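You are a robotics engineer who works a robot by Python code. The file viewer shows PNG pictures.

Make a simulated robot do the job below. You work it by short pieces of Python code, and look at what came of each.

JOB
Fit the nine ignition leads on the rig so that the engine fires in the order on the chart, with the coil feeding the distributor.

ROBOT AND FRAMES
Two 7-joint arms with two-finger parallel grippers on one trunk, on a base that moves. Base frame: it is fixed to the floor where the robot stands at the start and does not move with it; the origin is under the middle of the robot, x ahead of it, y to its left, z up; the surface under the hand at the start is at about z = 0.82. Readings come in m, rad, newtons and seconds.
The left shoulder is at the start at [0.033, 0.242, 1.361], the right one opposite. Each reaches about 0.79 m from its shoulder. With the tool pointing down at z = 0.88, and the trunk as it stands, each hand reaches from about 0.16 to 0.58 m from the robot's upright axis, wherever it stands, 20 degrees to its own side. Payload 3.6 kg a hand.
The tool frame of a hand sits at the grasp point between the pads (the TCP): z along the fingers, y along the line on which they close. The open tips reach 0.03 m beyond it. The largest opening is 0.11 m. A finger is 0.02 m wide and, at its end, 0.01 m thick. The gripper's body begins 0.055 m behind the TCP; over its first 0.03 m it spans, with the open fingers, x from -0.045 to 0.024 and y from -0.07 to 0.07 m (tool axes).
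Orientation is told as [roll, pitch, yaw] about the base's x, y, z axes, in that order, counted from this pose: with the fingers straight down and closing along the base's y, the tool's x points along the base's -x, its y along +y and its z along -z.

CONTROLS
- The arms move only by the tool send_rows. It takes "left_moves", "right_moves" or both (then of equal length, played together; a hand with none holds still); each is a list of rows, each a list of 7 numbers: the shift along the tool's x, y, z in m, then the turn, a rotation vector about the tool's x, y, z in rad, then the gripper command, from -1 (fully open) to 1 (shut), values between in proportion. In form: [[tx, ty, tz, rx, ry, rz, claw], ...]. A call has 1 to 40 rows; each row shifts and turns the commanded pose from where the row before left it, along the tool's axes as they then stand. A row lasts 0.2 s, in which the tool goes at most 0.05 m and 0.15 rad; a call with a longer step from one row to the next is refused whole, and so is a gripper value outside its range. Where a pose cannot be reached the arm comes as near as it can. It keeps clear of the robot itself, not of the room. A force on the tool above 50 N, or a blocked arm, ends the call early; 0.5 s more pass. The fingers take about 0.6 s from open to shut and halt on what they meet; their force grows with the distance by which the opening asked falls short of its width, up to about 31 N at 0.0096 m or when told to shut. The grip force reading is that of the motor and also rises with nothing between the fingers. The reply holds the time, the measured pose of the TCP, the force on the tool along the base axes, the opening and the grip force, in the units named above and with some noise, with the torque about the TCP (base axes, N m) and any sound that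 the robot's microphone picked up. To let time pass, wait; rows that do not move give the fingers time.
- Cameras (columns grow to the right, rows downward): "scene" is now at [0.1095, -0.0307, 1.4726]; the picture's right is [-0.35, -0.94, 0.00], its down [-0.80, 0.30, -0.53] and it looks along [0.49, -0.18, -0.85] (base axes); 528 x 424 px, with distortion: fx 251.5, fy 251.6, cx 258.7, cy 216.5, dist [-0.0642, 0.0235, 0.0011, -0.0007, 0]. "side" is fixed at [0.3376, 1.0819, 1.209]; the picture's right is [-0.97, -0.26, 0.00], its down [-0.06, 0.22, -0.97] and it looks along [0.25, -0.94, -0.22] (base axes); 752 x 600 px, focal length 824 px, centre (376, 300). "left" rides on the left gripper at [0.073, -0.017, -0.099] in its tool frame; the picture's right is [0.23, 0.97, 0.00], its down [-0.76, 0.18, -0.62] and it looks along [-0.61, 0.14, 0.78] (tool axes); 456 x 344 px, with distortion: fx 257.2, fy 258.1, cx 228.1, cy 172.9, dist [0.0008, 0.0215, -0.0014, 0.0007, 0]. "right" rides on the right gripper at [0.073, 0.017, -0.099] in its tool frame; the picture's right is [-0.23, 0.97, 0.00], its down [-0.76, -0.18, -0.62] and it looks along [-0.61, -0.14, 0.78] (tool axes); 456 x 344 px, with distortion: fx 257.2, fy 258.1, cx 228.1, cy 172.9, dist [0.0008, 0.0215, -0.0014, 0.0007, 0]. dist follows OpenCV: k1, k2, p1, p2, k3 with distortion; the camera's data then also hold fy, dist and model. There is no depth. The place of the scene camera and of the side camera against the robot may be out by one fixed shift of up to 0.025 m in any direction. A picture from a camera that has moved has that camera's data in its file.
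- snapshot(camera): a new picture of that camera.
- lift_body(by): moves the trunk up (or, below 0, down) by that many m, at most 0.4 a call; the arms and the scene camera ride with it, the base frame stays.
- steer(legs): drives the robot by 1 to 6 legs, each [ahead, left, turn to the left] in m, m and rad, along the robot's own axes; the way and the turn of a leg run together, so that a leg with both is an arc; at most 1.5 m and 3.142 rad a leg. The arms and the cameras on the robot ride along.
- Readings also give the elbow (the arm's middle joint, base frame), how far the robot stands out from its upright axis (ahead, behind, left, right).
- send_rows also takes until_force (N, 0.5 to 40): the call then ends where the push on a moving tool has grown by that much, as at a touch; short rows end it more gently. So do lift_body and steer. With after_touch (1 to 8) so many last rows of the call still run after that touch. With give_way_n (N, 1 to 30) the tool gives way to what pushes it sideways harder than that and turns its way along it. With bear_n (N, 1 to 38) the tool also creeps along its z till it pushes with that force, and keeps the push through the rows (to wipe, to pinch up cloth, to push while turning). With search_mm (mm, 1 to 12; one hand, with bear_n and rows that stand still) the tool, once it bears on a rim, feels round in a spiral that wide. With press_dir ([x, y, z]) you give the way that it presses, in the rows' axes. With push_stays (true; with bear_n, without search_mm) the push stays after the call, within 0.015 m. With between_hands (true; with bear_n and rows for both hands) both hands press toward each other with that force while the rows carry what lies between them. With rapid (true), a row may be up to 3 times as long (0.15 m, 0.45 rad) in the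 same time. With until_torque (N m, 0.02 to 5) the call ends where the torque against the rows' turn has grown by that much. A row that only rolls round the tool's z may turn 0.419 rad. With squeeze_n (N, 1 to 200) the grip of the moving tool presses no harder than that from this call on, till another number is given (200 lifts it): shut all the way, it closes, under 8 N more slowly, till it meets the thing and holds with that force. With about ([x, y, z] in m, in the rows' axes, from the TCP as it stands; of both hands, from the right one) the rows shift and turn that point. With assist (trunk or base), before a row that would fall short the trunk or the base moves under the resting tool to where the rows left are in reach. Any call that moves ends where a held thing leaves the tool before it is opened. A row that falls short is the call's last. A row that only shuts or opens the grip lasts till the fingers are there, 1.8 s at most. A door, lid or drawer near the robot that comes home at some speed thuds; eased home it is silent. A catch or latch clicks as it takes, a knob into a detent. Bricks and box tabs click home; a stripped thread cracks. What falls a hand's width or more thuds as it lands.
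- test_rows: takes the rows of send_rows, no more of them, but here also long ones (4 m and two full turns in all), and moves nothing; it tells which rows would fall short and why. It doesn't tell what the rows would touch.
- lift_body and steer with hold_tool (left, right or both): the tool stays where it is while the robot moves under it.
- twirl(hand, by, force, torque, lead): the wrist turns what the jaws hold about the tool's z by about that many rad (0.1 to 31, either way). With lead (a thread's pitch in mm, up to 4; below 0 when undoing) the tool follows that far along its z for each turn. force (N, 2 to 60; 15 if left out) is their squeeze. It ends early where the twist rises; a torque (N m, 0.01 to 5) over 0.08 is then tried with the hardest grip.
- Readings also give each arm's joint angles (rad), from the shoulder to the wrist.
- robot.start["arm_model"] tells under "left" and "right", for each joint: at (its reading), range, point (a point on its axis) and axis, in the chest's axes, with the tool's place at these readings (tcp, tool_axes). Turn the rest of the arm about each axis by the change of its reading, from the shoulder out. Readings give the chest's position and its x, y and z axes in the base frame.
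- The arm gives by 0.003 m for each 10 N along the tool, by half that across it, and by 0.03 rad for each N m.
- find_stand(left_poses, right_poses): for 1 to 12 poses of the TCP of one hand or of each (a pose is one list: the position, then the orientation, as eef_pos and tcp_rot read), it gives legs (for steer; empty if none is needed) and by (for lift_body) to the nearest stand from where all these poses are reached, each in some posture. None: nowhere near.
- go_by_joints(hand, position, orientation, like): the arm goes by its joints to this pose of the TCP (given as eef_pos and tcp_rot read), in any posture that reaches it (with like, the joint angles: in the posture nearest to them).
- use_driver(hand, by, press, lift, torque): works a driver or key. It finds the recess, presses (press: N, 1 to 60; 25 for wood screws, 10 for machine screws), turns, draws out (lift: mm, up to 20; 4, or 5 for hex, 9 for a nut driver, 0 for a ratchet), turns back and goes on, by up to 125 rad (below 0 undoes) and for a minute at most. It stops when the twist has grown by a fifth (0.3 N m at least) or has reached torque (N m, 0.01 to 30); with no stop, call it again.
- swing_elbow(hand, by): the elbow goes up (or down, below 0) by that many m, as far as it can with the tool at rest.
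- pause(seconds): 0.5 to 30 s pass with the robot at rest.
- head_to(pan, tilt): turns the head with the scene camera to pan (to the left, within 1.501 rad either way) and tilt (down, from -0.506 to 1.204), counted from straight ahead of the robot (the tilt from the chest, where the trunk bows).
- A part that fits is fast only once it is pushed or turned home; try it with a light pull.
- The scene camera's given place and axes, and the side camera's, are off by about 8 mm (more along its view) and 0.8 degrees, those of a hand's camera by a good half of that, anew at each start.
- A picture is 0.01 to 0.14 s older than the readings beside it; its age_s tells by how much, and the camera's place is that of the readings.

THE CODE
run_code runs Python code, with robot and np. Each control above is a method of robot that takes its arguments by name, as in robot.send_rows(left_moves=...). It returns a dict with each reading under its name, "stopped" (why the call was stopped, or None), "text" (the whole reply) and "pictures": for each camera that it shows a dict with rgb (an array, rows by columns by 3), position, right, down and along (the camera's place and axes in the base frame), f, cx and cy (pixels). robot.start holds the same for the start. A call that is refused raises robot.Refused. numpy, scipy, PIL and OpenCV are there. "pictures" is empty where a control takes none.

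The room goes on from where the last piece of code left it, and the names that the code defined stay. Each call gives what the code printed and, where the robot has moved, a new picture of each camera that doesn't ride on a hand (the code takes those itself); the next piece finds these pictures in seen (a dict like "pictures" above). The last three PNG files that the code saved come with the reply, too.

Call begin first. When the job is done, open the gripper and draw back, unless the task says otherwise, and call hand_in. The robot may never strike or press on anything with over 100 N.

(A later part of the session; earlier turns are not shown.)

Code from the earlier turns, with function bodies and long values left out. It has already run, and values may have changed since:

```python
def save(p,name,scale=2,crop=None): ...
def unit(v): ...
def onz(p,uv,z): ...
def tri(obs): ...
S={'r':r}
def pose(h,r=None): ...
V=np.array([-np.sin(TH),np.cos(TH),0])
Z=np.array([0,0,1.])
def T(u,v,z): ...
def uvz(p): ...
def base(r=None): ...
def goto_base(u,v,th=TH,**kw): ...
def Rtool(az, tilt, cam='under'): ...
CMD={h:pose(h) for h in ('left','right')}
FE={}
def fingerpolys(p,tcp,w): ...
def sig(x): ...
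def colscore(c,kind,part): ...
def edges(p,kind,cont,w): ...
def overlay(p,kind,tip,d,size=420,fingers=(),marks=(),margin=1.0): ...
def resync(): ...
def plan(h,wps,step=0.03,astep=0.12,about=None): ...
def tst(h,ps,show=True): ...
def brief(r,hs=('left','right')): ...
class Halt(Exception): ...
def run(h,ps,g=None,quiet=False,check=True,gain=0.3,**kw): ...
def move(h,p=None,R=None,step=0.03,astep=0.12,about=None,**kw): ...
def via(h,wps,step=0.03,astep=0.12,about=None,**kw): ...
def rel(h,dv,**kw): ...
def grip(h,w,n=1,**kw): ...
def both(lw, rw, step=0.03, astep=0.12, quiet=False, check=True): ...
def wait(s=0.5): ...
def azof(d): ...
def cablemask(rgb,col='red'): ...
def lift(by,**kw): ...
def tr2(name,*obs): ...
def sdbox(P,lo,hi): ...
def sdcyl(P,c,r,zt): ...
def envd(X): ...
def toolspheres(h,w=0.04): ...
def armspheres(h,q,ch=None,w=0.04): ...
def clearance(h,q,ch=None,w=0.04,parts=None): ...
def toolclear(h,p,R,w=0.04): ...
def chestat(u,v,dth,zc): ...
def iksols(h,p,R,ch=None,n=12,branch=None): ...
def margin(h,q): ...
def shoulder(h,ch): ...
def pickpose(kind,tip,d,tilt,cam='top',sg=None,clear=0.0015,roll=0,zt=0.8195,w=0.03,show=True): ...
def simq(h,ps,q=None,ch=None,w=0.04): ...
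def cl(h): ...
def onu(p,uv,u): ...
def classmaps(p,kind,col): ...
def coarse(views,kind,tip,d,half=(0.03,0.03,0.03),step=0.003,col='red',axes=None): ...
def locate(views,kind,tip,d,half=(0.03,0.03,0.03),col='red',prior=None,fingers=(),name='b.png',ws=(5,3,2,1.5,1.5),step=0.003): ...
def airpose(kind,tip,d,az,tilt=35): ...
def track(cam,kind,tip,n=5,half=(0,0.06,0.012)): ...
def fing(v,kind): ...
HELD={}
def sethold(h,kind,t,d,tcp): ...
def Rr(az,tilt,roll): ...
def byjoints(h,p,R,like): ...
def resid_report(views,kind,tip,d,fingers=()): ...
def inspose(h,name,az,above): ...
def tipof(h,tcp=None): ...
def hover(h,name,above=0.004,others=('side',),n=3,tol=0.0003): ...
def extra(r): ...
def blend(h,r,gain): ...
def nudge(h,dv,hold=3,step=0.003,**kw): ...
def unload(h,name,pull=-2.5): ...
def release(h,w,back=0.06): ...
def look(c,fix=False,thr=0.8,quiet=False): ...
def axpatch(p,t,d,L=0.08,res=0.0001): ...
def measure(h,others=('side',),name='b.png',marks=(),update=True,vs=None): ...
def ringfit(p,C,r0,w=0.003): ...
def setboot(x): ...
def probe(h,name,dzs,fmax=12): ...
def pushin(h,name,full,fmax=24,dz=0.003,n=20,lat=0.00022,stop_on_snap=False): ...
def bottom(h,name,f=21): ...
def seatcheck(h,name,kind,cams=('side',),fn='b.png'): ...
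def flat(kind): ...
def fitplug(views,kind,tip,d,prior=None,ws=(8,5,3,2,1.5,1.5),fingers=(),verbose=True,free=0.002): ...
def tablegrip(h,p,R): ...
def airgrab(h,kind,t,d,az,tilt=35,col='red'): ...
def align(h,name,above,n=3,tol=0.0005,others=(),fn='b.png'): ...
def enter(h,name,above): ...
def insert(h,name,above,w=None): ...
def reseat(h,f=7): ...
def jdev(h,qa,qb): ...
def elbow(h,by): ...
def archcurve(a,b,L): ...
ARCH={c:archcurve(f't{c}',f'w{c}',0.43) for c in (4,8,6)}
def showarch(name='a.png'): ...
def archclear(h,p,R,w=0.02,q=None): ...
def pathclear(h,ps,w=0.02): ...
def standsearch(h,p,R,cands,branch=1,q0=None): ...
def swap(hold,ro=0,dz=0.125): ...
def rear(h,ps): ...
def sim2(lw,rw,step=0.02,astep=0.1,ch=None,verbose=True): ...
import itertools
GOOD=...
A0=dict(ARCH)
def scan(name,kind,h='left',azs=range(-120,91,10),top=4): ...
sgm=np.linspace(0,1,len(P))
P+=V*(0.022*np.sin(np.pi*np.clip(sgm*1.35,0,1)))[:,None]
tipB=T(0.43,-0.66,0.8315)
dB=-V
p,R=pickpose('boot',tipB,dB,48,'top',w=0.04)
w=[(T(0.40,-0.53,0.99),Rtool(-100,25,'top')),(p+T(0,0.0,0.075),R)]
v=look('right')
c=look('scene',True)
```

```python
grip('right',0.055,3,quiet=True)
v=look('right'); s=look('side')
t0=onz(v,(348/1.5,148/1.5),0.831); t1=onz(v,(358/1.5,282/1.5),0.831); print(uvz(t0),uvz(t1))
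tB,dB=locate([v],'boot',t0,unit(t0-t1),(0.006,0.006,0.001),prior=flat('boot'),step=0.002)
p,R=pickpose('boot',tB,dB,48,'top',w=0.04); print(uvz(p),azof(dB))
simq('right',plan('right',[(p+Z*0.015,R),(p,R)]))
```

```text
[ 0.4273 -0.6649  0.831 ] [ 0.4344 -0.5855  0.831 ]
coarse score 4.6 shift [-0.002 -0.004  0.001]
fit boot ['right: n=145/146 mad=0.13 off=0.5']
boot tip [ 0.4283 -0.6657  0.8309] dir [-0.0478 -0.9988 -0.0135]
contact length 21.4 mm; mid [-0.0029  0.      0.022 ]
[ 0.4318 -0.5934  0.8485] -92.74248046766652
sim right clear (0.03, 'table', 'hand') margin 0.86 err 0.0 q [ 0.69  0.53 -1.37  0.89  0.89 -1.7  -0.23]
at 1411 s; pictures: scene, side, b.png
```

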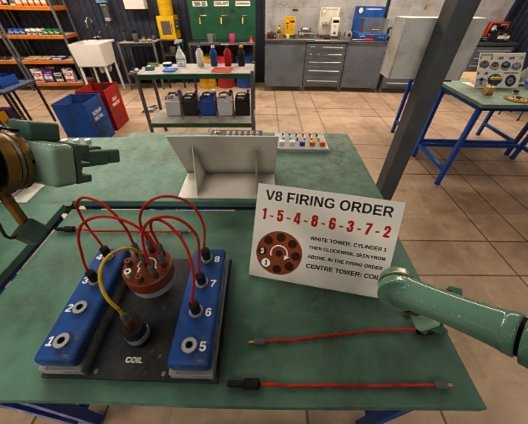

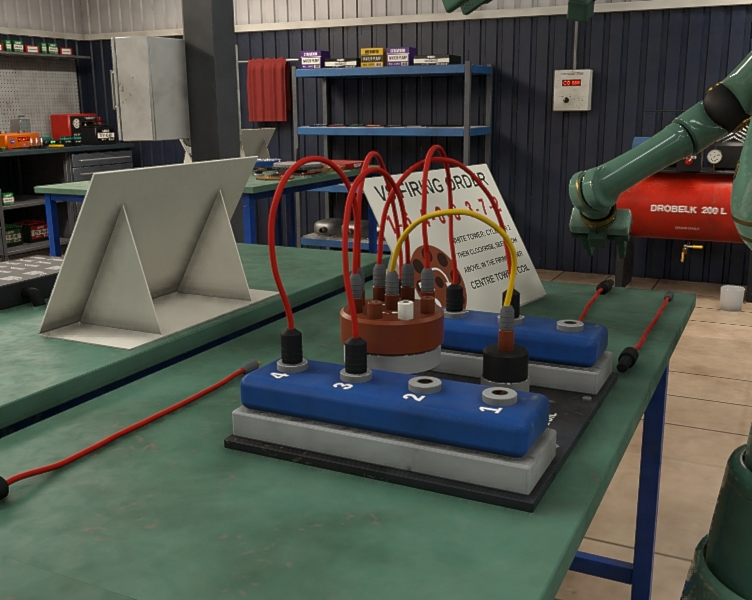

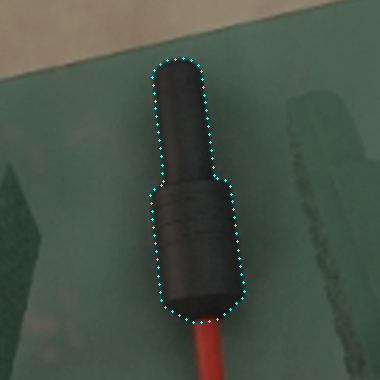

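```python
grip('right',0.04,quiet=True)
tablegrip('right',p,R)
sethold('right','boot',tB,dB,pose('right')); HELD['right'][1][1]=0; HELD['right'][2][1]=0
w=[(p+T(0,0.01,0.05),R),(T(0.43,-0.54,1.02),Rr(-80,52,180)),(T(0.44,-0.44,1.18),Rr(-50,62,180)),(T(0.47,-0.30,1.33),Rr(-10,78,180)),(T(0.50,-0.20,1.52),Rr(15,90,180)),(T(0.56,-0.15,1.71),Rr(20,90,180))]
sim2([(None,None)]*6,w); simq('right',plan('right',w))
via('right',w[:3],step=0.015,astep=0.08)
save(look('scene'),'a.png',1.4)
```

```text
R uvz=[ 0.4317 -0.5934  0.8478] F=[-0.3  0.6  0.4] M=[-0.02  0.04  0.06] w=0.0395 gf=0.1 q=[ 0.68  0.54 -1.36  0.91  0.88 -1.71 -0.23]
  t=1414.6 stopped=None 
R uvz=[ 0.4314 -0.5926  0.848 ] F=[ 0.1 -1.   0.3] M=[ 0.02  0.   -0.02] w=0.0218 gf=30.7 q=[ 0.68  0.55 -1.36  0.92  0.88 -1.72 -0.23]
  t=1415.2 stopped=None 
in hand right ('boot', array([ 0.0363, -0.0002,  0.0658]), array([0.6604, 0.0021, 0.7509])) angle 41.3
arms 0.457 margin 0.07 err 0.0000 span max 0.000 end 0.000 arch L 0.155 R 0.395 [ 1.1  1.3 -0.9  2.4  1.1 -1.2  1.3] [ 0.7  0.7 -1.3  1.2  1.  -2.  -0.1]
arms 0.444 margin 0.07 err 0.0000 span max 0.000 end 0.000 arch L 0.155 R 0.363 [ 1.1  1.3 -0.9  2.4  1.1 -1.2  1.3] [ 0.7  0.8 -1.2  1.8  1.3 -2.6  0.1]
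arms 0.329 margin 0.03 err 0.0002 span max 0.000 end 0.000 arch L 0.155 R 0.341 [ 1.1  1.3 -0.9  2.4  1.1 -1.2  1.3] [ 1.6  0.7 -2.1  2.3  1.9 -2.8  0.5]
arms 0.280 margin 0.03 err 0.0002 span max 0.000 end 0.000 arch L 0.155 R 0.335 [ 1.1  1.3 -0.9  2.4  1.1 -1.2  1.3] [ 1.7  0.6 -1.8  2.4  1.2 -2.5 -0.3]
arms 0.232 margin 0.07 err 0.0000 span max 0.000 end 0.000 arch L 0.155 R 0.340 [ 1.1  1.3 -0.9  2.4  1.1 -1.2  1.3] [ 2.   0.6 -1.5  2.2  0.9 -1.6 -1.1]
arms 0.235 margin 0.07 err 0.0000 span max 0.000 end 0.000 arch L 0.155 R 0.415 [ 1.1  1.3 -0.9  2.4  1.1 -1.2  1.3] [ 2.2  0.3 -1.4  1.5  1.2 -1.2 -1.7]
sim right clear (0.055, 'table', 'hand') margin 0.03 err 0.0002 q [ 2.24  0.32 -1.37  1.45  1.21 -1.22 -1.72]
R uvz=[ 0.4398 -0.4416  1.1815] F=[ 0.1 -0.1 -1.1] M=[-0.01 -0.01  0.  ] w=0.0218 gf=31.3 q=[ 1.7   0.7  -2.15  2.26  1.78 -2.69  0.48]
  t=1420.9 stopped=None
at 1421 s; pictures: scene, side, a.png
```

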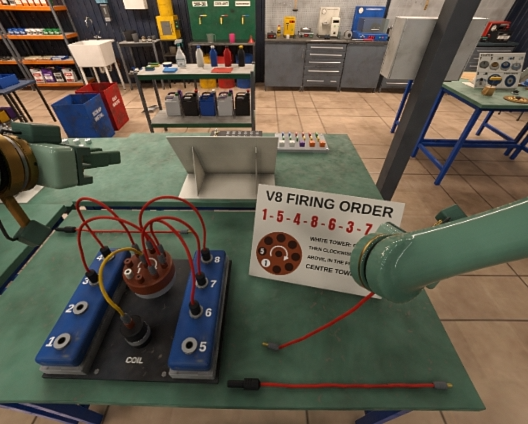

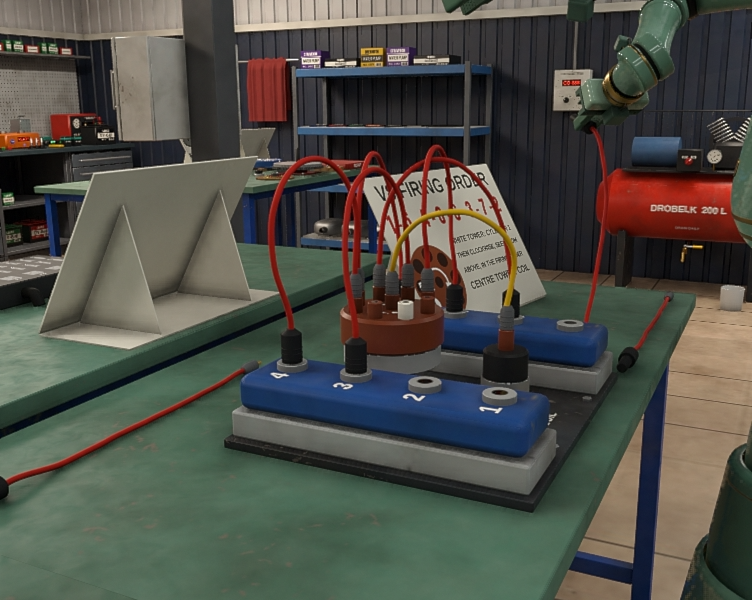

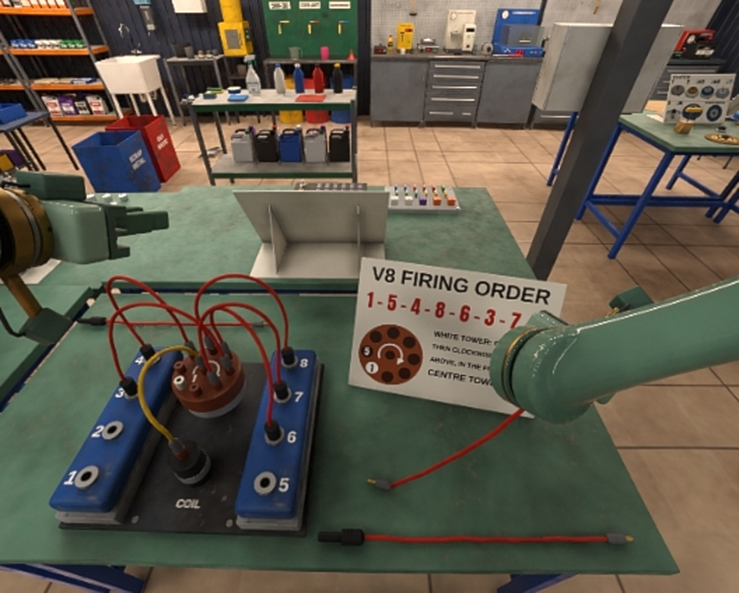

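```python
via('right',w[3:],step=0.012,astep=0.06)
wait(2); c1=look('scene')
goto_base(0.03,0.1675); resync()
move('right',T(0.595,0.175,1.72),Rr(20,90,180),step=0.004)
wait(22)
s=look('side'); c=look('scene',True)
save(s,'a.png',1.2); save(c,'b.png',1.6)
```

```text
R uvz=[ 0.5612 -0.1494  1.7115] F=[-0.4 -0.8 -0.7] M=[-0.04 -0.01  0.02] w=0.0222 gf=31.1 q=[ 2.32  0.32 -1.48  1.44  1.25 -1.15 -1.7 ]
  t=1433.2 stopped=None 
base uv [0.0309 0.1667] h -0.202 stopped None chest [0.041  0.1665 1.3884]
R uvz=[0.5958 0.1741 1.7191] F=[-0.5  0.4 -0.4] M=[ 0.01 -0.02  0.01] w=0.0217 gf=30.7 q=[ 2.29  0.23 -1.47  1.25  1.24 -1.06 -1.83]
  t=1441.1 stopped=None 
scene fix w1 w5 w2 [ 0.  -0.6 -0.5] maxerr 0.03
at 1463 s; pictures: scene, side, a.png, b.png
```

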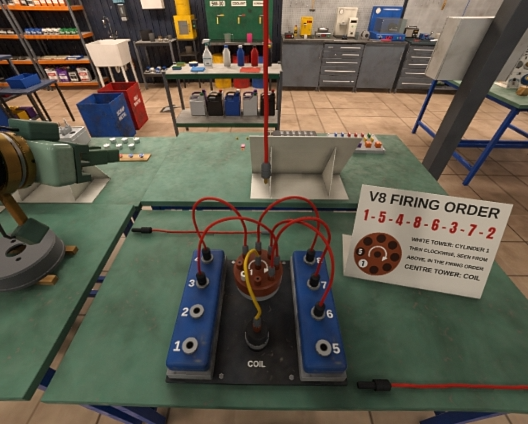

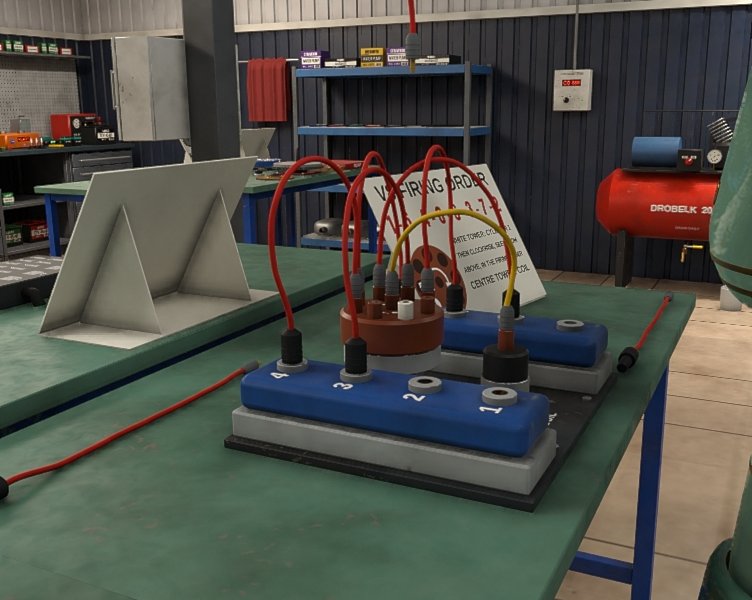

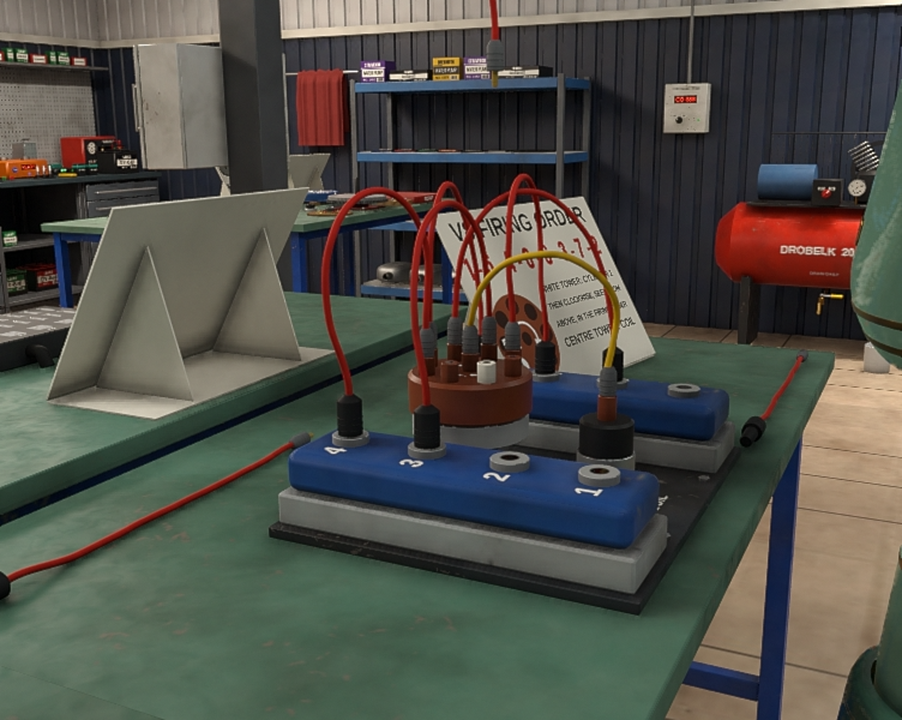

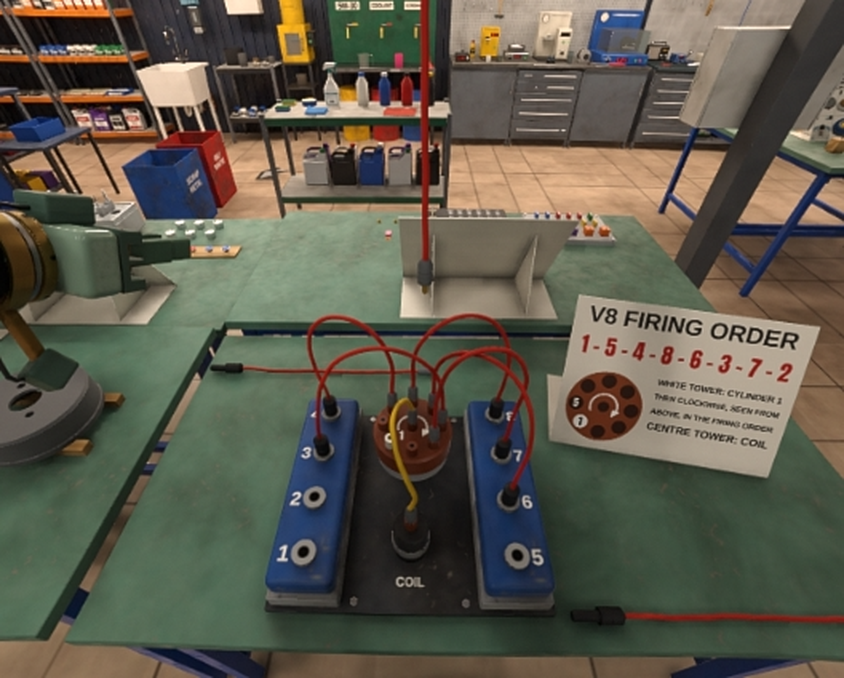

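```python
X,e=tri([(s,(412,73)),(c,(265,183))]); print(uvz(X),e)
tb,db=locate([s,c],'pin',X,-Z,(0.012,0.012,0.006),name='a.png')
pa,Ra=airpose('pin',tb,db,-25); fw=unit([Ra[0,2],Ra[1,2],0])
lw=[(T(0.48,0.33,1.32),Rtool(-22,48)),(pa-fw*0.06+T(0,0.07,0.02),Ra),(pa-fw*0.048,Ra),(pa,Ra)]
sim2(lw,[(None,None)]*4)
via('left',lw[:1],quiet=True)
airgrab('left','pin',tb,db,-25); print(HELD)
for az in (-60,-50,-40,-30,-20):
    p,R=inspose('left','t5',az,-0.016); p2,_=inspose('left','t5',az,0.012)
    print(az,uvz(p),archclear('left',p,R,0.02),archclear('left',p2,R,0.02))
```

```text
[0.5349 0.153  1.2459] [0.2, 0.2]
coarse score 6.24 shift [0. 0. 0.]
fit pin ['side: n=52/67 mad=0.17 off=0.2', 'scene: n=33/38 mad=0.27 off=0.3']
pin tip [0.5345 0.1531 1.2467] dir [-0.0197  0.0102 -0.9998]
arms 0.267 margin 0.08 err 0.0000 span max 0.000 end 0.000 arch L 0.175 R 0.435 [ 1.3  0.9 -1.   2.3  1.5 -1.7  1.4] [ 2.3  0.2 -1.5  1.3  1.2 -1.1 -1.8]
arms 0.193 margin 0.24 err 0.0000 span max 0.000 end 0.000 arch L 0.155 R 0.435 [ 1.5  0.6 -1.2  2.1  1.8 -1.9  1.6] [ 2.3  0.2 -1.5  1.3  1.2 -1.1 -1.8]
arms 0.174 margin 0.42 err 0.0000 span max 0.000 end 0.000 arch L 0.130 R 0.435 [ 1.5  0.4 -1.3  2.   1.7 -1.9  1.7] [ 2.3  0.2 -1.5  1.3  1.2 -1.1 -1.8]
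arms 0.165 margin 0.60 err 0.0000 span max 0.000 end 0.000 arch L 0.117 R 0.435 [ 1.5  0.3 -1.2  1.8  1.6 -1.9  1.5] [ 2.3  0.2 -1.5  1.3  1.2 -1.1 -1.8]
left no fix
fit pin ['left: n=97/107 mad=0.19 off=2.9', 'side: n=54/67 mad=0.23 off=0.1']
pin tip [0.5342 0.1536 1.2464] dir [-0.0035 -0.0022 -1.    ]
L uvz=[0.5215 0.1605 1.2954] F=[ 0.4 -0.1  0.4] M=[-0.03  0.    0.01] w=0.0146 gf=30.9 q=[ 1.5   0.31 -1.25  1.8   1.62 -1.86  1.55]
  t=1470.6 stopped=None 
left no fix
in hand left ('pin', array([ 0.0167, -0.0007,  0.0482]), array([0.5723, 0.0054, 0.82  ])) angle 34.9
fit pin ['left: n=85/107 mad=0.20 off=1.2', 'side: n=43/44 mad=0.28 off=-0.1']
in hand left ('pin', array([0.0156, 0.0002, 0.0489]), array([0.5522, 0.0027, 0.8337])) angle 33.5
{'right': ('boot', array([0.0363, 0.    , 0.0658]), array([0.6604, 0.    , 0.7509])), 'left': ('pin', array([0.0156, 0.0002, 0.0489]), array([0.5522, 0.0027, 0.8337]))}
-60 [0.5496 0.2296 1.0032] {4: 0.032, 8: 0.077, 6: 0.101, 3: -0.023, 7: 0.07, 'c': 0.016} {4: 0.018, 8: 0.076, 6: 0.102, 3: -0.015, 7: 0.074, 'c': 0.024}
-50 [0.5476 0.2282 1.0032] {4: 0.037, 8: 0.079, 6: 0.098, 3: -0.012, 7: 0.06, 'c': 0.007} {4: 0.026, 8: 0.079, 6: 0.098, 3: -0.01, 7: 0.064, 'c': 0.014}
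-40 [0.5458 0.2265 1.0032] {4: 0.046, 8: 0.08, 6: 0.094, 3: -0.013, 7: 0.05, 'c': -0.002} {4: 0.035, 8: 0.079, 6: 0.094, 3: -0.011, 7: 0.055, 'c': 0.004}
-30 [0.5444 0.2245 1.0032] {4: 0.05, 8: 0.077, 6: 0.085, 3: -0.006, 7: 0.04, 'c': -0.008} {4: 0.045, 8: 0.077, 6: 0.084, 3: -0.013, 7: 0.045, 'c': -0.004}
-20 [0.5434 0.2223 1.0032] {4: 0.05, 8: 0.074, 6: 0.076, 3: -0.012, 7: 0.03, 'c': -0.006} {4: 0.049, 8: 0.074, 6: 0.074, 3: -0.011, 7: 0.035, 'c': -0.012}
at 1471 s; pictures: scene, side, a.png, b.png
```

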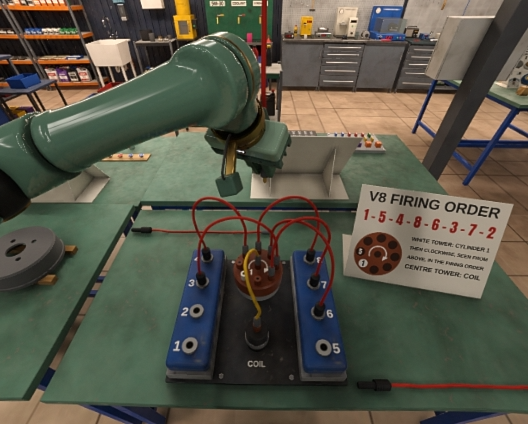

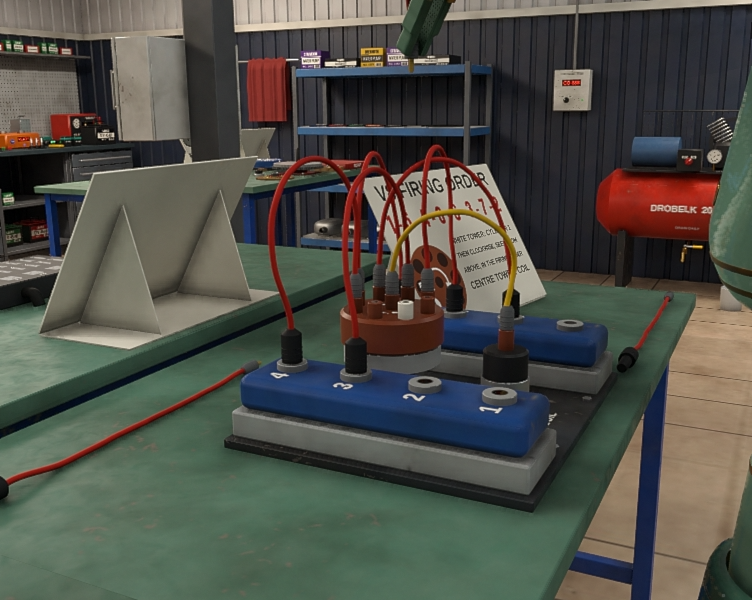

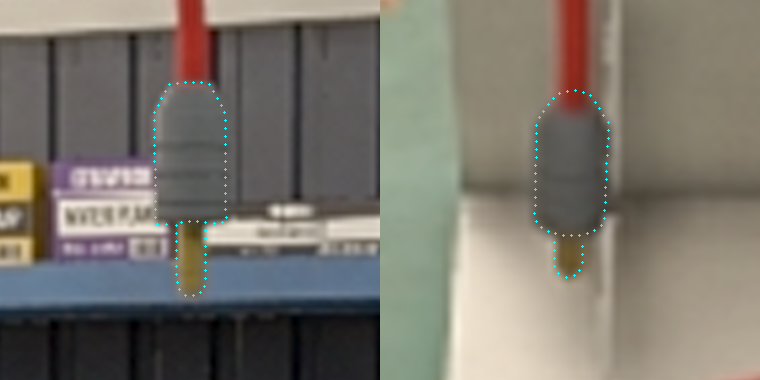

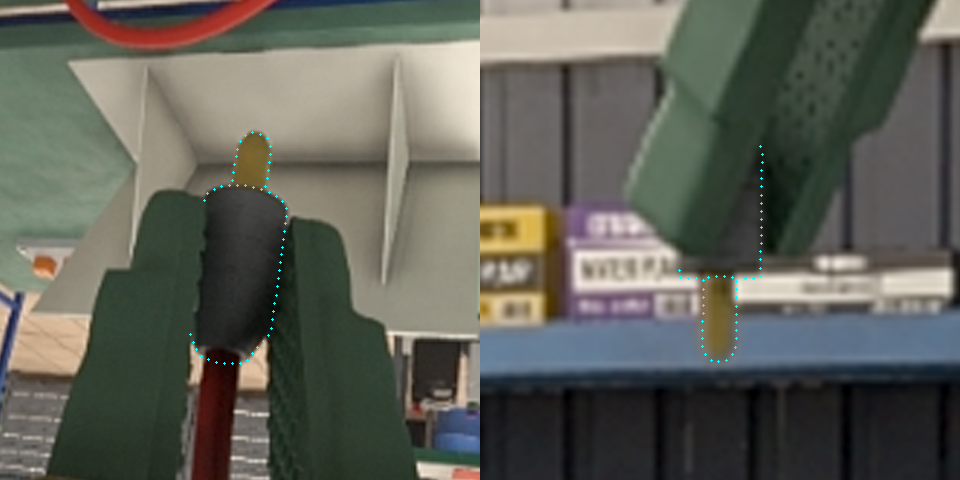

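```python
AZ=-30
ph,Rh=inspose('left','t5',AZ,0.012); fw=unit([Rh[0,2],Rh[1,2],0])
lw=[(ph-fw*0.085+Z*0.17,Rh),(ph-fw*0.075+Z*0.04,Rh),(ph-fw*0.03+Z*0.006,Rh),(ph,Rh)]
az,tl,ro=28,80,-165
rw=[(T(0.565,0.18,1.57),Rr(24,86,-175)),(T(0.555,0.17,1.43),Rr(az,tl,ro)),(T(0.56,0.16,1.38),Rr(az,tl,ro)),(T(0.56,0.16,1.345),Rr(az,tl,ro))]
sim2(lw,rw)
both(lw[:2],rw[:2],step=0.015,astep=0.08)
save(look('side'),'a.png',1.2); save(look('left'),'b.png',1.4)
```

```text
arms 0.163 margin 0.34 err 0.0000 span max 0.409 end 0.374 arch L 0.063 R 0.361 [ 1.2  0.7 -1.2  2.2  1.4 -1.7  1.4] [ 2.1  0.4 -1.5  1.8  1.  -1.2 -1.4]
arms 0.170 margin 0.36 err 0.0000 span max 0.372 end 0.360 arch L 0.034 R 0.224 [ 0.9  0.7 -1.3  2.   1.  -1.4  1.2] [ 1.8  0.5 -1.6  2.   0.8 -1.2 -1.1]
arms 0.148 margin 0.49 err 0.0000 span max 0.352 end 0.338 arch L 0.001 R 0.174 [ 0.9  0.5 -1.3  1.7  1.  -1.3  1.1] [ 1.7  0.5 -1.6  2.   0.6 -1.2 -1.1]
arms 0.114 margin 0.48 err 0.0000 span max 0.321 end 0.305 arch L -0.013 R 0.139 [ 1.   0.5 -1.3  1.6  1.  -1.2  1. ] [ 1.6  0.5 -1.7  2.   0.5 -1.2 -1. ]
L uvz=[0.4808 0.261  1.0698] F=[0.2 0.2 1. ] M=[ 0.   -0.02  0.02] w=0.0146 gf=31.5 q=[ 0.94  0.67 -1.32  1.99  1.02 -1.38  1.18]
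R uvz=[0.5565 0.17   1.4306] F=[ 1.4 -0.3  0.3] M=[0. 0. 0.] w=0.0217 gf=31.2 q=[ 1.83  0.51 -1.58  2.    0.77 -1.19 -1.11]
  t=1475.8 stopped=None
at 1476 s; pictures: scene, side, a.png, b.png
```

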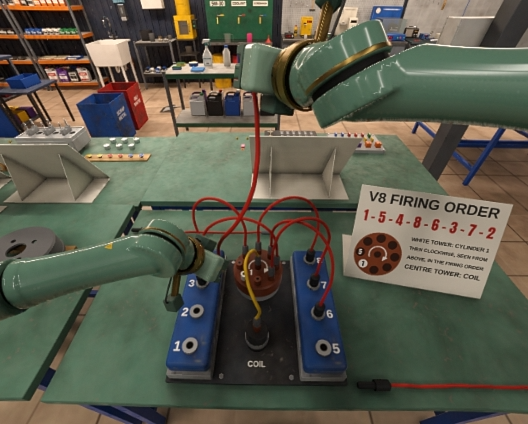

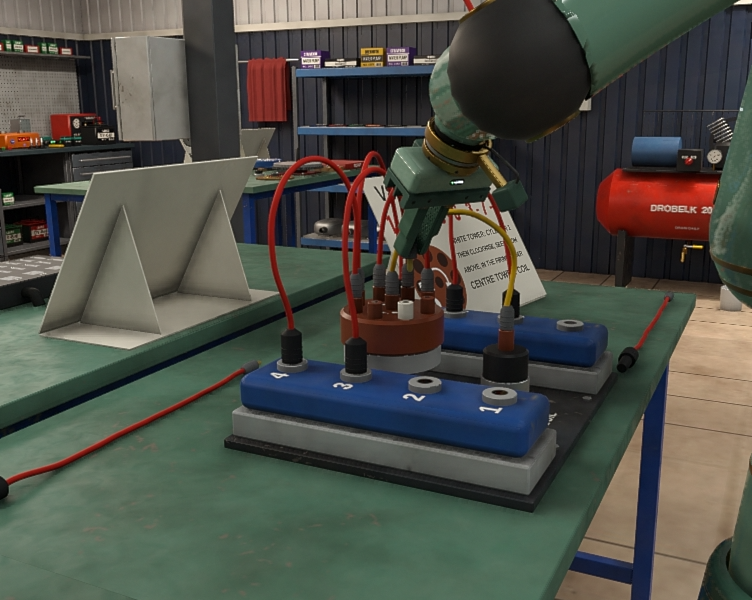

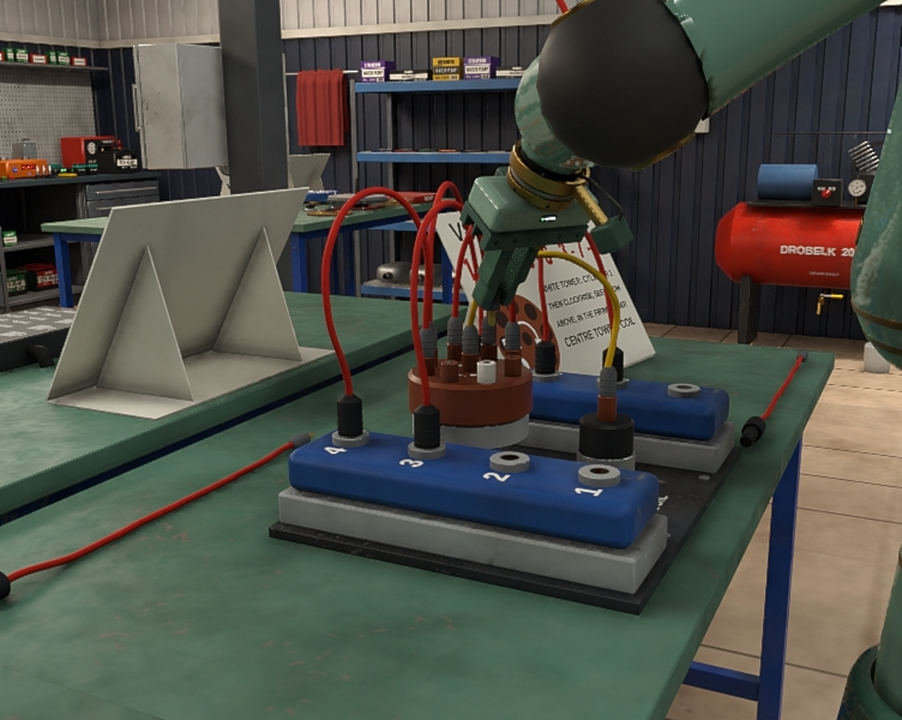

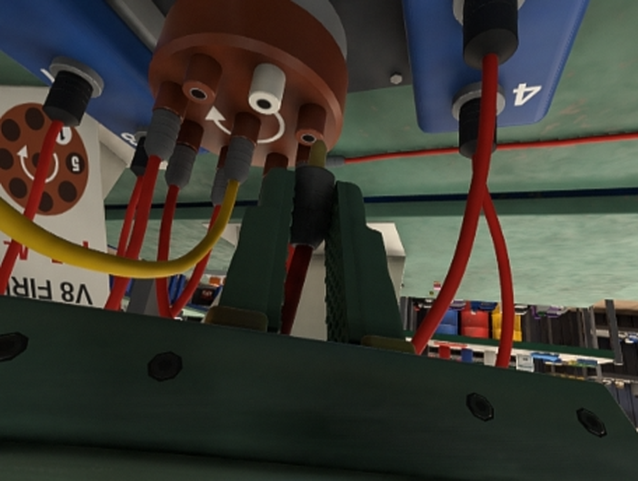

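```python
both(lw[2:],rw[2:],step=0.005,astep=0.08)
align('left','t5',0.012,others=('side',))
```

```text
L uvz=[0.5447 0.2241 1.032 ] F=[ 0.8 -0.4  1.5] M=[-0.01 -0.01 -0.03] w=0.0146 gf=31.0 q=[ 0.95  0.46 -1.33  1.6   0.98 -1.21  1.  ]
R uvz=[0.5603 0.1607 1.3437] F=[ 0.7 -0.4 -0.1] M=[ 0.    0.03 -0.03] w=0.0217 gf=30.6 q=[ 1.62  0.54 -1.64  2.03  0.48 -1.17 -1.03]
  t=1480.1 stopped=None 
left fix t1 t5 t2 [-0.4  0.7 -0.2] maxerr 0.15
fit pin ['left: n=79/107 mad=0.27 off=2.1', 'side: n=28/37 mad=0.26 off=-0.1']
in hand left ('pin', array([0.0157, 0.0002, 0.0492]), array([0.561 , 0.0018, 0.8278])) angle 34.1
 -> err mm [ 0.17 -0.18  0.74] tilt 0.33
at 1481 s; pictures: scene, side, b.png
```

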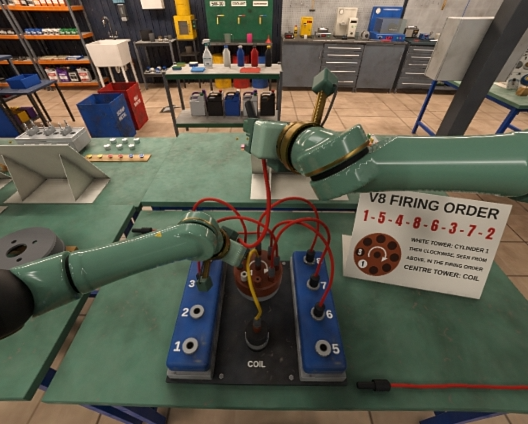

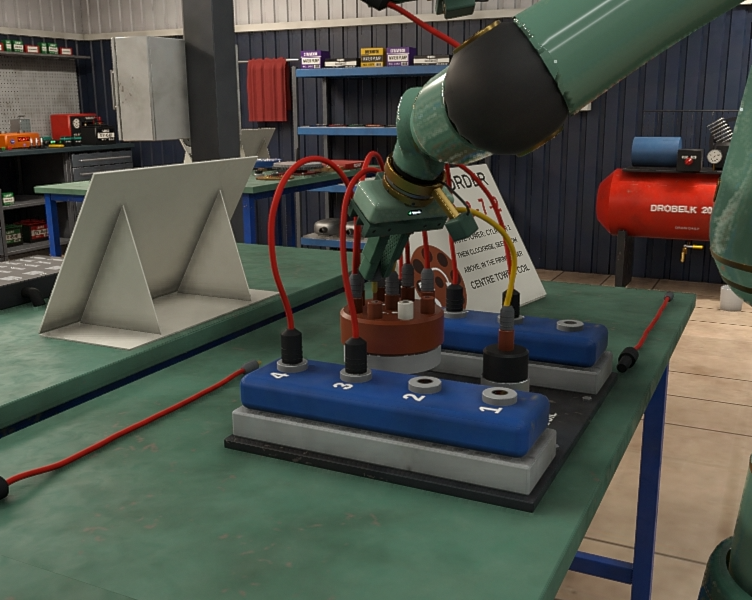

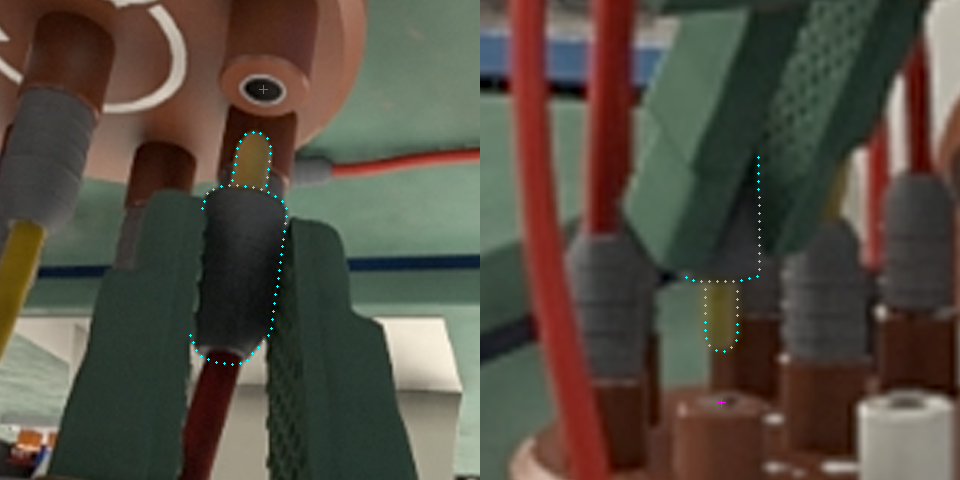

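```python
insert('left','t5',0.012)
seatcheck('left','t5','pin')
R=CMD['left'][1]
via('left',[(T(0.44,0.29,1.08),R),(T(0.44,0.42,1.16),Rtool(-15,35)),(T(0.50,0.45,1.33),Rtool(-15,62))],step=0.02)
for az in (-20,0,20,40,60):
    p,R=inspose('right','w5',az,-0.04); print(az,uvz(p),archclear('right',p,R,0.03))
```

```text
enter [ 0.6  0.3 -3.5] F [-0.7  0.1 -0.7] stopped in row 10 (left hand): the force on the tool changed by as much as was asked; the commanded pose now lies on the row's line, as far along as the tool got stopped in row 10 (left hand): the force on the tool changed by as much as was asked; the commanded pose now lies on the row's line, as far along as the tool got
  tip-hole [ 0.2  0.4 -3.2] F [-1.6  0.5  2.2] M [-0.    0.01  0.  ]  
  tip-hole [-0.6  1.  -7.6] F [0.  0.  3.1] M [ 0.01 -0.07 -0.02]  
  tip-hole [  0.1  -0.3 -10.5] F [-1.3 -0.2  4.7] M [-0.03 -0.01  0.02]  
  tip-hole [-0.6 -0.2 -9.9] F [-2.2  0.2  8.6] M [-0.03 -0.08 -0.01]  
  tip-hole [ -1.1  -0.5 -11.5] F [-1.7  0.4 12.8] M [-0.03 -0.11  0.02]  
  tip-hole [  0.4   0.5 -15.9] F [-1.9  1.2 10. ] M [-0.02 -0.09  0.01]  heard: snap
  tip-hole [  0.4   0.4 -16. ] F [-0.3  2.  14.4] M [-0.09 -0.18  0.04]  
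  press -16.1 [-1.2  2.5 18.9] 
  up: depth -16.1 F [-0.2  1.5 10.6] 
  up: depth -16.0 F [2.  0.  5.1] 
  up: depth -16.0 F [ 0.7 -0.3  0.4] 
  up: depth -16.0 F [-0.4 -0.3  0.4] 
  up: depth -15.9 F [-0.3 -0.6 -2. ] 
  up: depth -15.9 F [-1.3  0.5 -5.4] 
  reseat 8.4 eased [-1.3  3.5  1.8] 
  opened F [ 0.4 -0.4 -0.2] cmd-meas [0.2 0.6 1.4] 
L uvz=[0.4975 0.2511 1.0493] F=[ 0.1 -0.6 -0.3] M=[-0.02 -0.01  0.  ] w=0.0247 gf=0.0 q=[ 0.89  0.6  -1.3   1.86  0.97 -1.32  1.11]
  t=1507.2 stopped=None 
left fix t1 t2 [-0.2 -0.1 -1.3] maxerr 0.06
fit pin ['left: n=61/92 mad=0.33 off=0.7', 'side: n=41/61 mad=0.56 off=0.0']
SEAT t5 [ -0.8     -0.266  -15.1746] [-0.0079  0.0065 -0.9999]
L uvz=[0.5016 0.4508 1.3327] F=[-0.4 -0.2  0.3] M=[-0.02 -0.01  0.01] w=0.0247 gf=0.1 q=[ 1.08  1.34 -0.89  2.32  1.16 -1.12  1.16]
  t=1512.5 stopped=None 
-20 [0.3439 0.018  0.9482] {4: 0.269, 8: 0.261, 6: 0.094, 3: 0.212, 7: 0.177, 'c': 0.1}
0 [0.343  0.0125 0.9482] {4: 0.293, 8: 0.27, 6: 0.101, 3: 0.227, 7: 0.185, 'c': 0.124}
20 [0.3439 0.007  0.9482] {4: 0.308, 8: 0.261, 6: 0.094, 3: 0.236, 7: 0.177, 'c': 0.147}
40 [0.3467 0.0021 0.9482] {4: 0.316, 8: 0.25, 6: 0.085, 3: 0.235, 7: 0.166, 'c': 0.16}
60 [ 0.351  -0.0015  0.9482] {4: 0.307, 8: 0.227, 6: 0.073, 3: 0.225, 7: 0.145, 'c': 0.17}
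at 1512 s; pictures: scene, side, b.png
```

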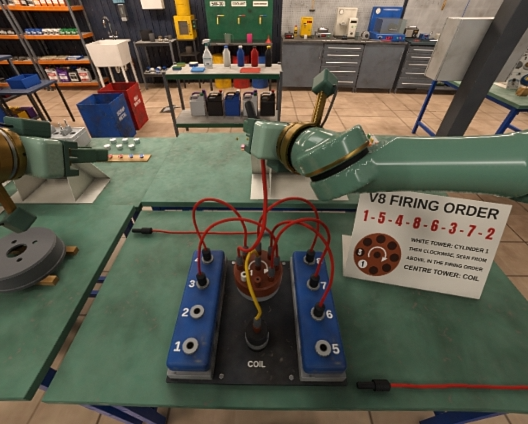

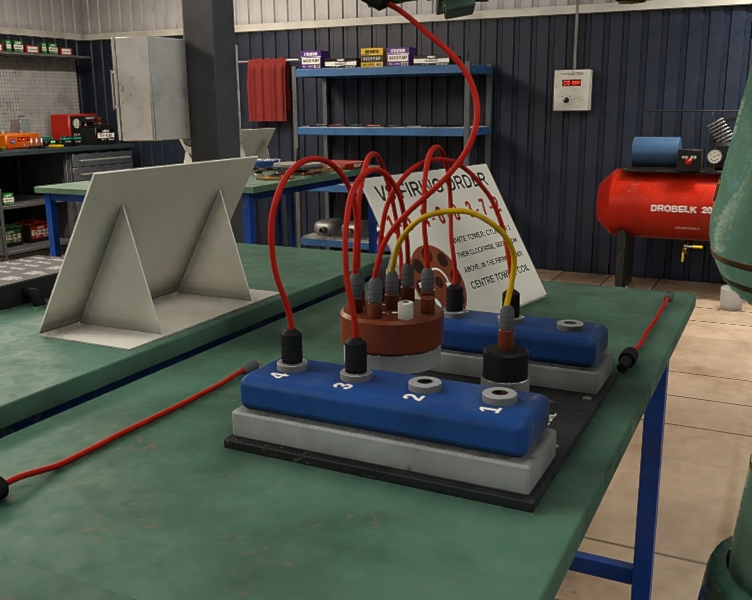

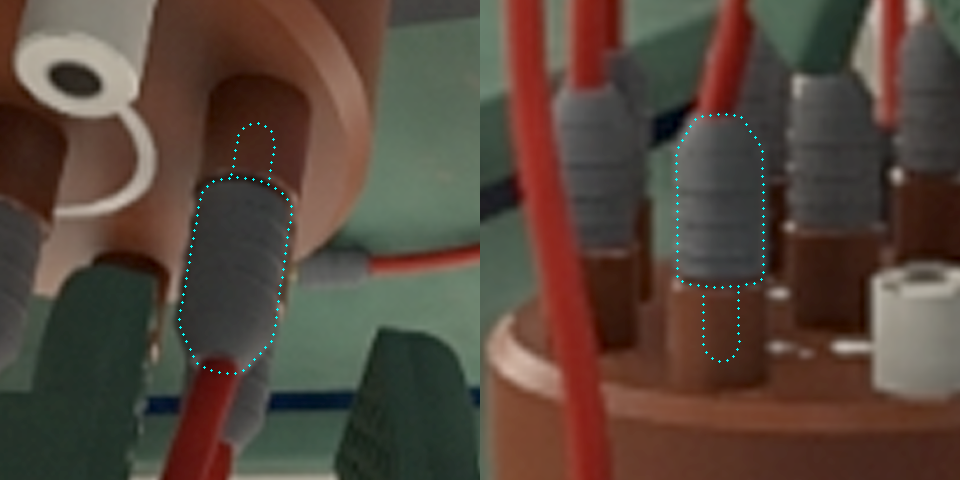

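```python
AZ=35
ph,Rh=inspose('right','w5',AZ,0.025)
rw=[(T(0.52,0.16,1.30),Rr(30,72,-115)),(T(0.46,0.14,1.22),Rr(33,60,-55)),(T(0.385,0.06,1.11),Rr(35,46,-12)),(ph+Z*0.03,Rh),(ph,Rh)]
sim2([(None,None)]*5,rw)
for x in rw: 
    r_,d_=rear('right',x); print(uvz(r_),uvz(d_),np.linalg.norm(r_-(FE['t5']+Z*0.03)))
print(tst('right',plan('right',rw,0.04,0.15)))
```

```text
arms 0.216 margin 0.19 err 0.0002 span max 0.000 end 0.000 arch L 0.234 R 0.117 [ 1.1  1.3 -0.9  2.3  1.2 -1.1  1.2] [ 1.3  0.6 -1.4  2.1  0.6 -1.3 -0.4]
arms 0.224 margin 0.19 err 0.0002 span max 0.000 end 0.000 arch L 0.234 R 0.068 [ 1.1  1.3 -0.9  2.3  1.2 -1.1  1.2] [ 0.9  0.6 -1.2  2.3  0.7 -1.5  0.4]
arms 0.286 margin 0.09 err 0.0000 span max 0.000 end 0.000 arch L 0.234 R 0.059 [ 1.1  1.3 -0.9  2.3  1.2 -1.1  1.2] [ 0.5  0.8 -1.1  2.4  0.7 -1.4  0.9]
arms 0.382 margin 0.09 err 0.0000 span max 0.000 end 0.000 arch L 0.234 R 0.059 [ 1.1  1.3 -0.9  2.3  1.2 -1.1  1.2] [ 0.3  1.  -1.   2.4  0.5 -1.1  1. ]
arms 0.447 margin 0.17 err 0.0000 span max 0.000 end 0.000 arch L 0.234 R 0.070 [ 1.1  1.3 -0.9  2.3  1.2 -1.1  1.2] [ 0.2  1.  -1.1  2.3  0.4 -1.   1. ]
[0.5153 0.1746 1.2916] [ 0.9924 -0.1181  0.0334] 0.297821389311004
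[0.4607 0.1566 1.2253] [ 0.6812 -0.2026 -0.7035] 0.2525258253172122
[0.3956 0.0716 1.1177] [ 0.1537 -0.06   -0.9863] 0.24720543567300257
[0.3591 0.0125 1.0498] [ 0. -0. -1.] 0.2890177034029421
[0.3591 0.0125 1.0198] [ 0. -0. -1.] 0.2853616006966284
True
at 1512 s; pictures: scene, side
```

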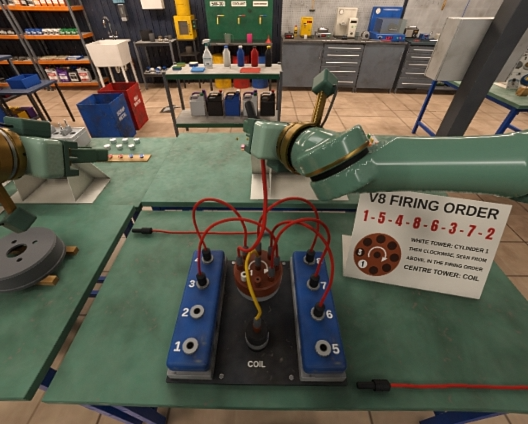

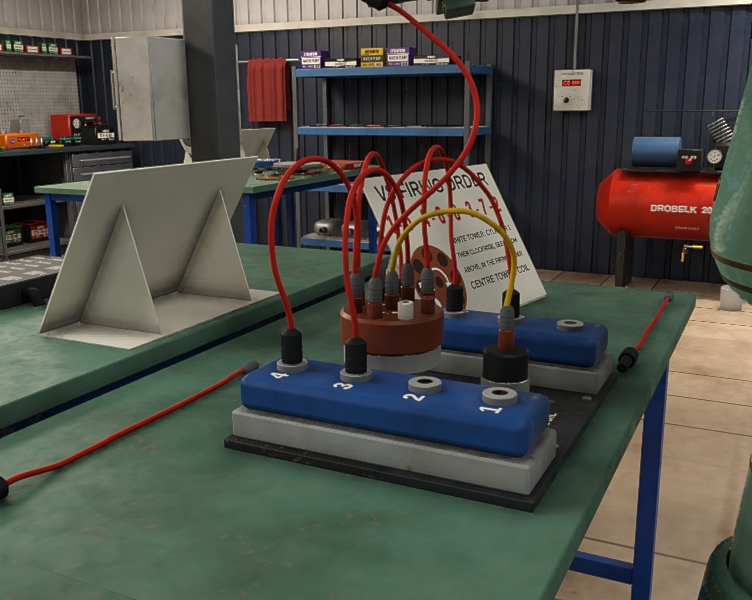

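```python
goto_base(-0.03,0.1675,hold_tool='right'); resync()
rw=[(T(0.51,0.16,1.31),Rr(30,72,-115)),(T(0.44,0.14,1.235),Rr(33,60,-55)),(T(0.375,0.06,1.12),Rr(35,46,-12)),(ph+Z*0.03,Rh),(ph,Rh)]
via('right',rw,step=0.012,astep=0.08)
align('right','w5',0.025,others=('side',))
```

```text
base uv [-0.0299  0.169 ] h -0.204 stopped None chest [-0.0228  0.1661  1.3918]
R uvz=[0.3441 0.0038 1.011 ] F=[ 0.2  0.5 -0.5] M=[-0.02  0.03  0.  ] w=0.022 gf=31.2 q=[ 0.38  0.91 -1.03  2.14  0.62 -1.01  0.87]
  t=1525.3 stopped=None 
right fix w5 w2 [ 0.4  1.  -0.2] maxerr 0.05
fit boot ['right: n=164/172 mad=0.21 off=-0.9', 'side: n=63/76 mad=0.17 off=-1.1']
in hand right ('boot', array([ 0.0356, -0.    ,  0.0662]), array([ 0.6698, -0.0068,  0.7425])) angle 42.1
 -> err mm [0.58 0.09 0.48] tilt 0.98
right fix w5 w2 [0.7 0.  0.1] maxerr 0.02
fit boot ['right: n=149/173 mad=0.21 off=0.4', 'side: n=67/77 mad=0.16 off=-0.7']
in hand right ('boot', array([ 0.0353, -0.    ,  0.0667]), array([ 0.6657, -0.0029,  0.7462])) angle 41.7
 -> err mm [-0.07 -0.69 -0.49] tilt 0.34
right fix w5 w2 [-0.5 -0.2 -0.9] maxerr 0.02
fit boot ['right: n=160/171 mad=0.22 off=-1.4', 'side: n=68/77 mad=0.21 off=-1.1']
in hand right ('boot', array([0.0357, 0.0001, 0.066 ]), array([ 0.6709, -0.0066,  0.7415])) angle 42.1
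 -> err mm [0.38 0.66 1.06] tilt 0.4
at 1528 s; pictures: scene, side, b.png
```

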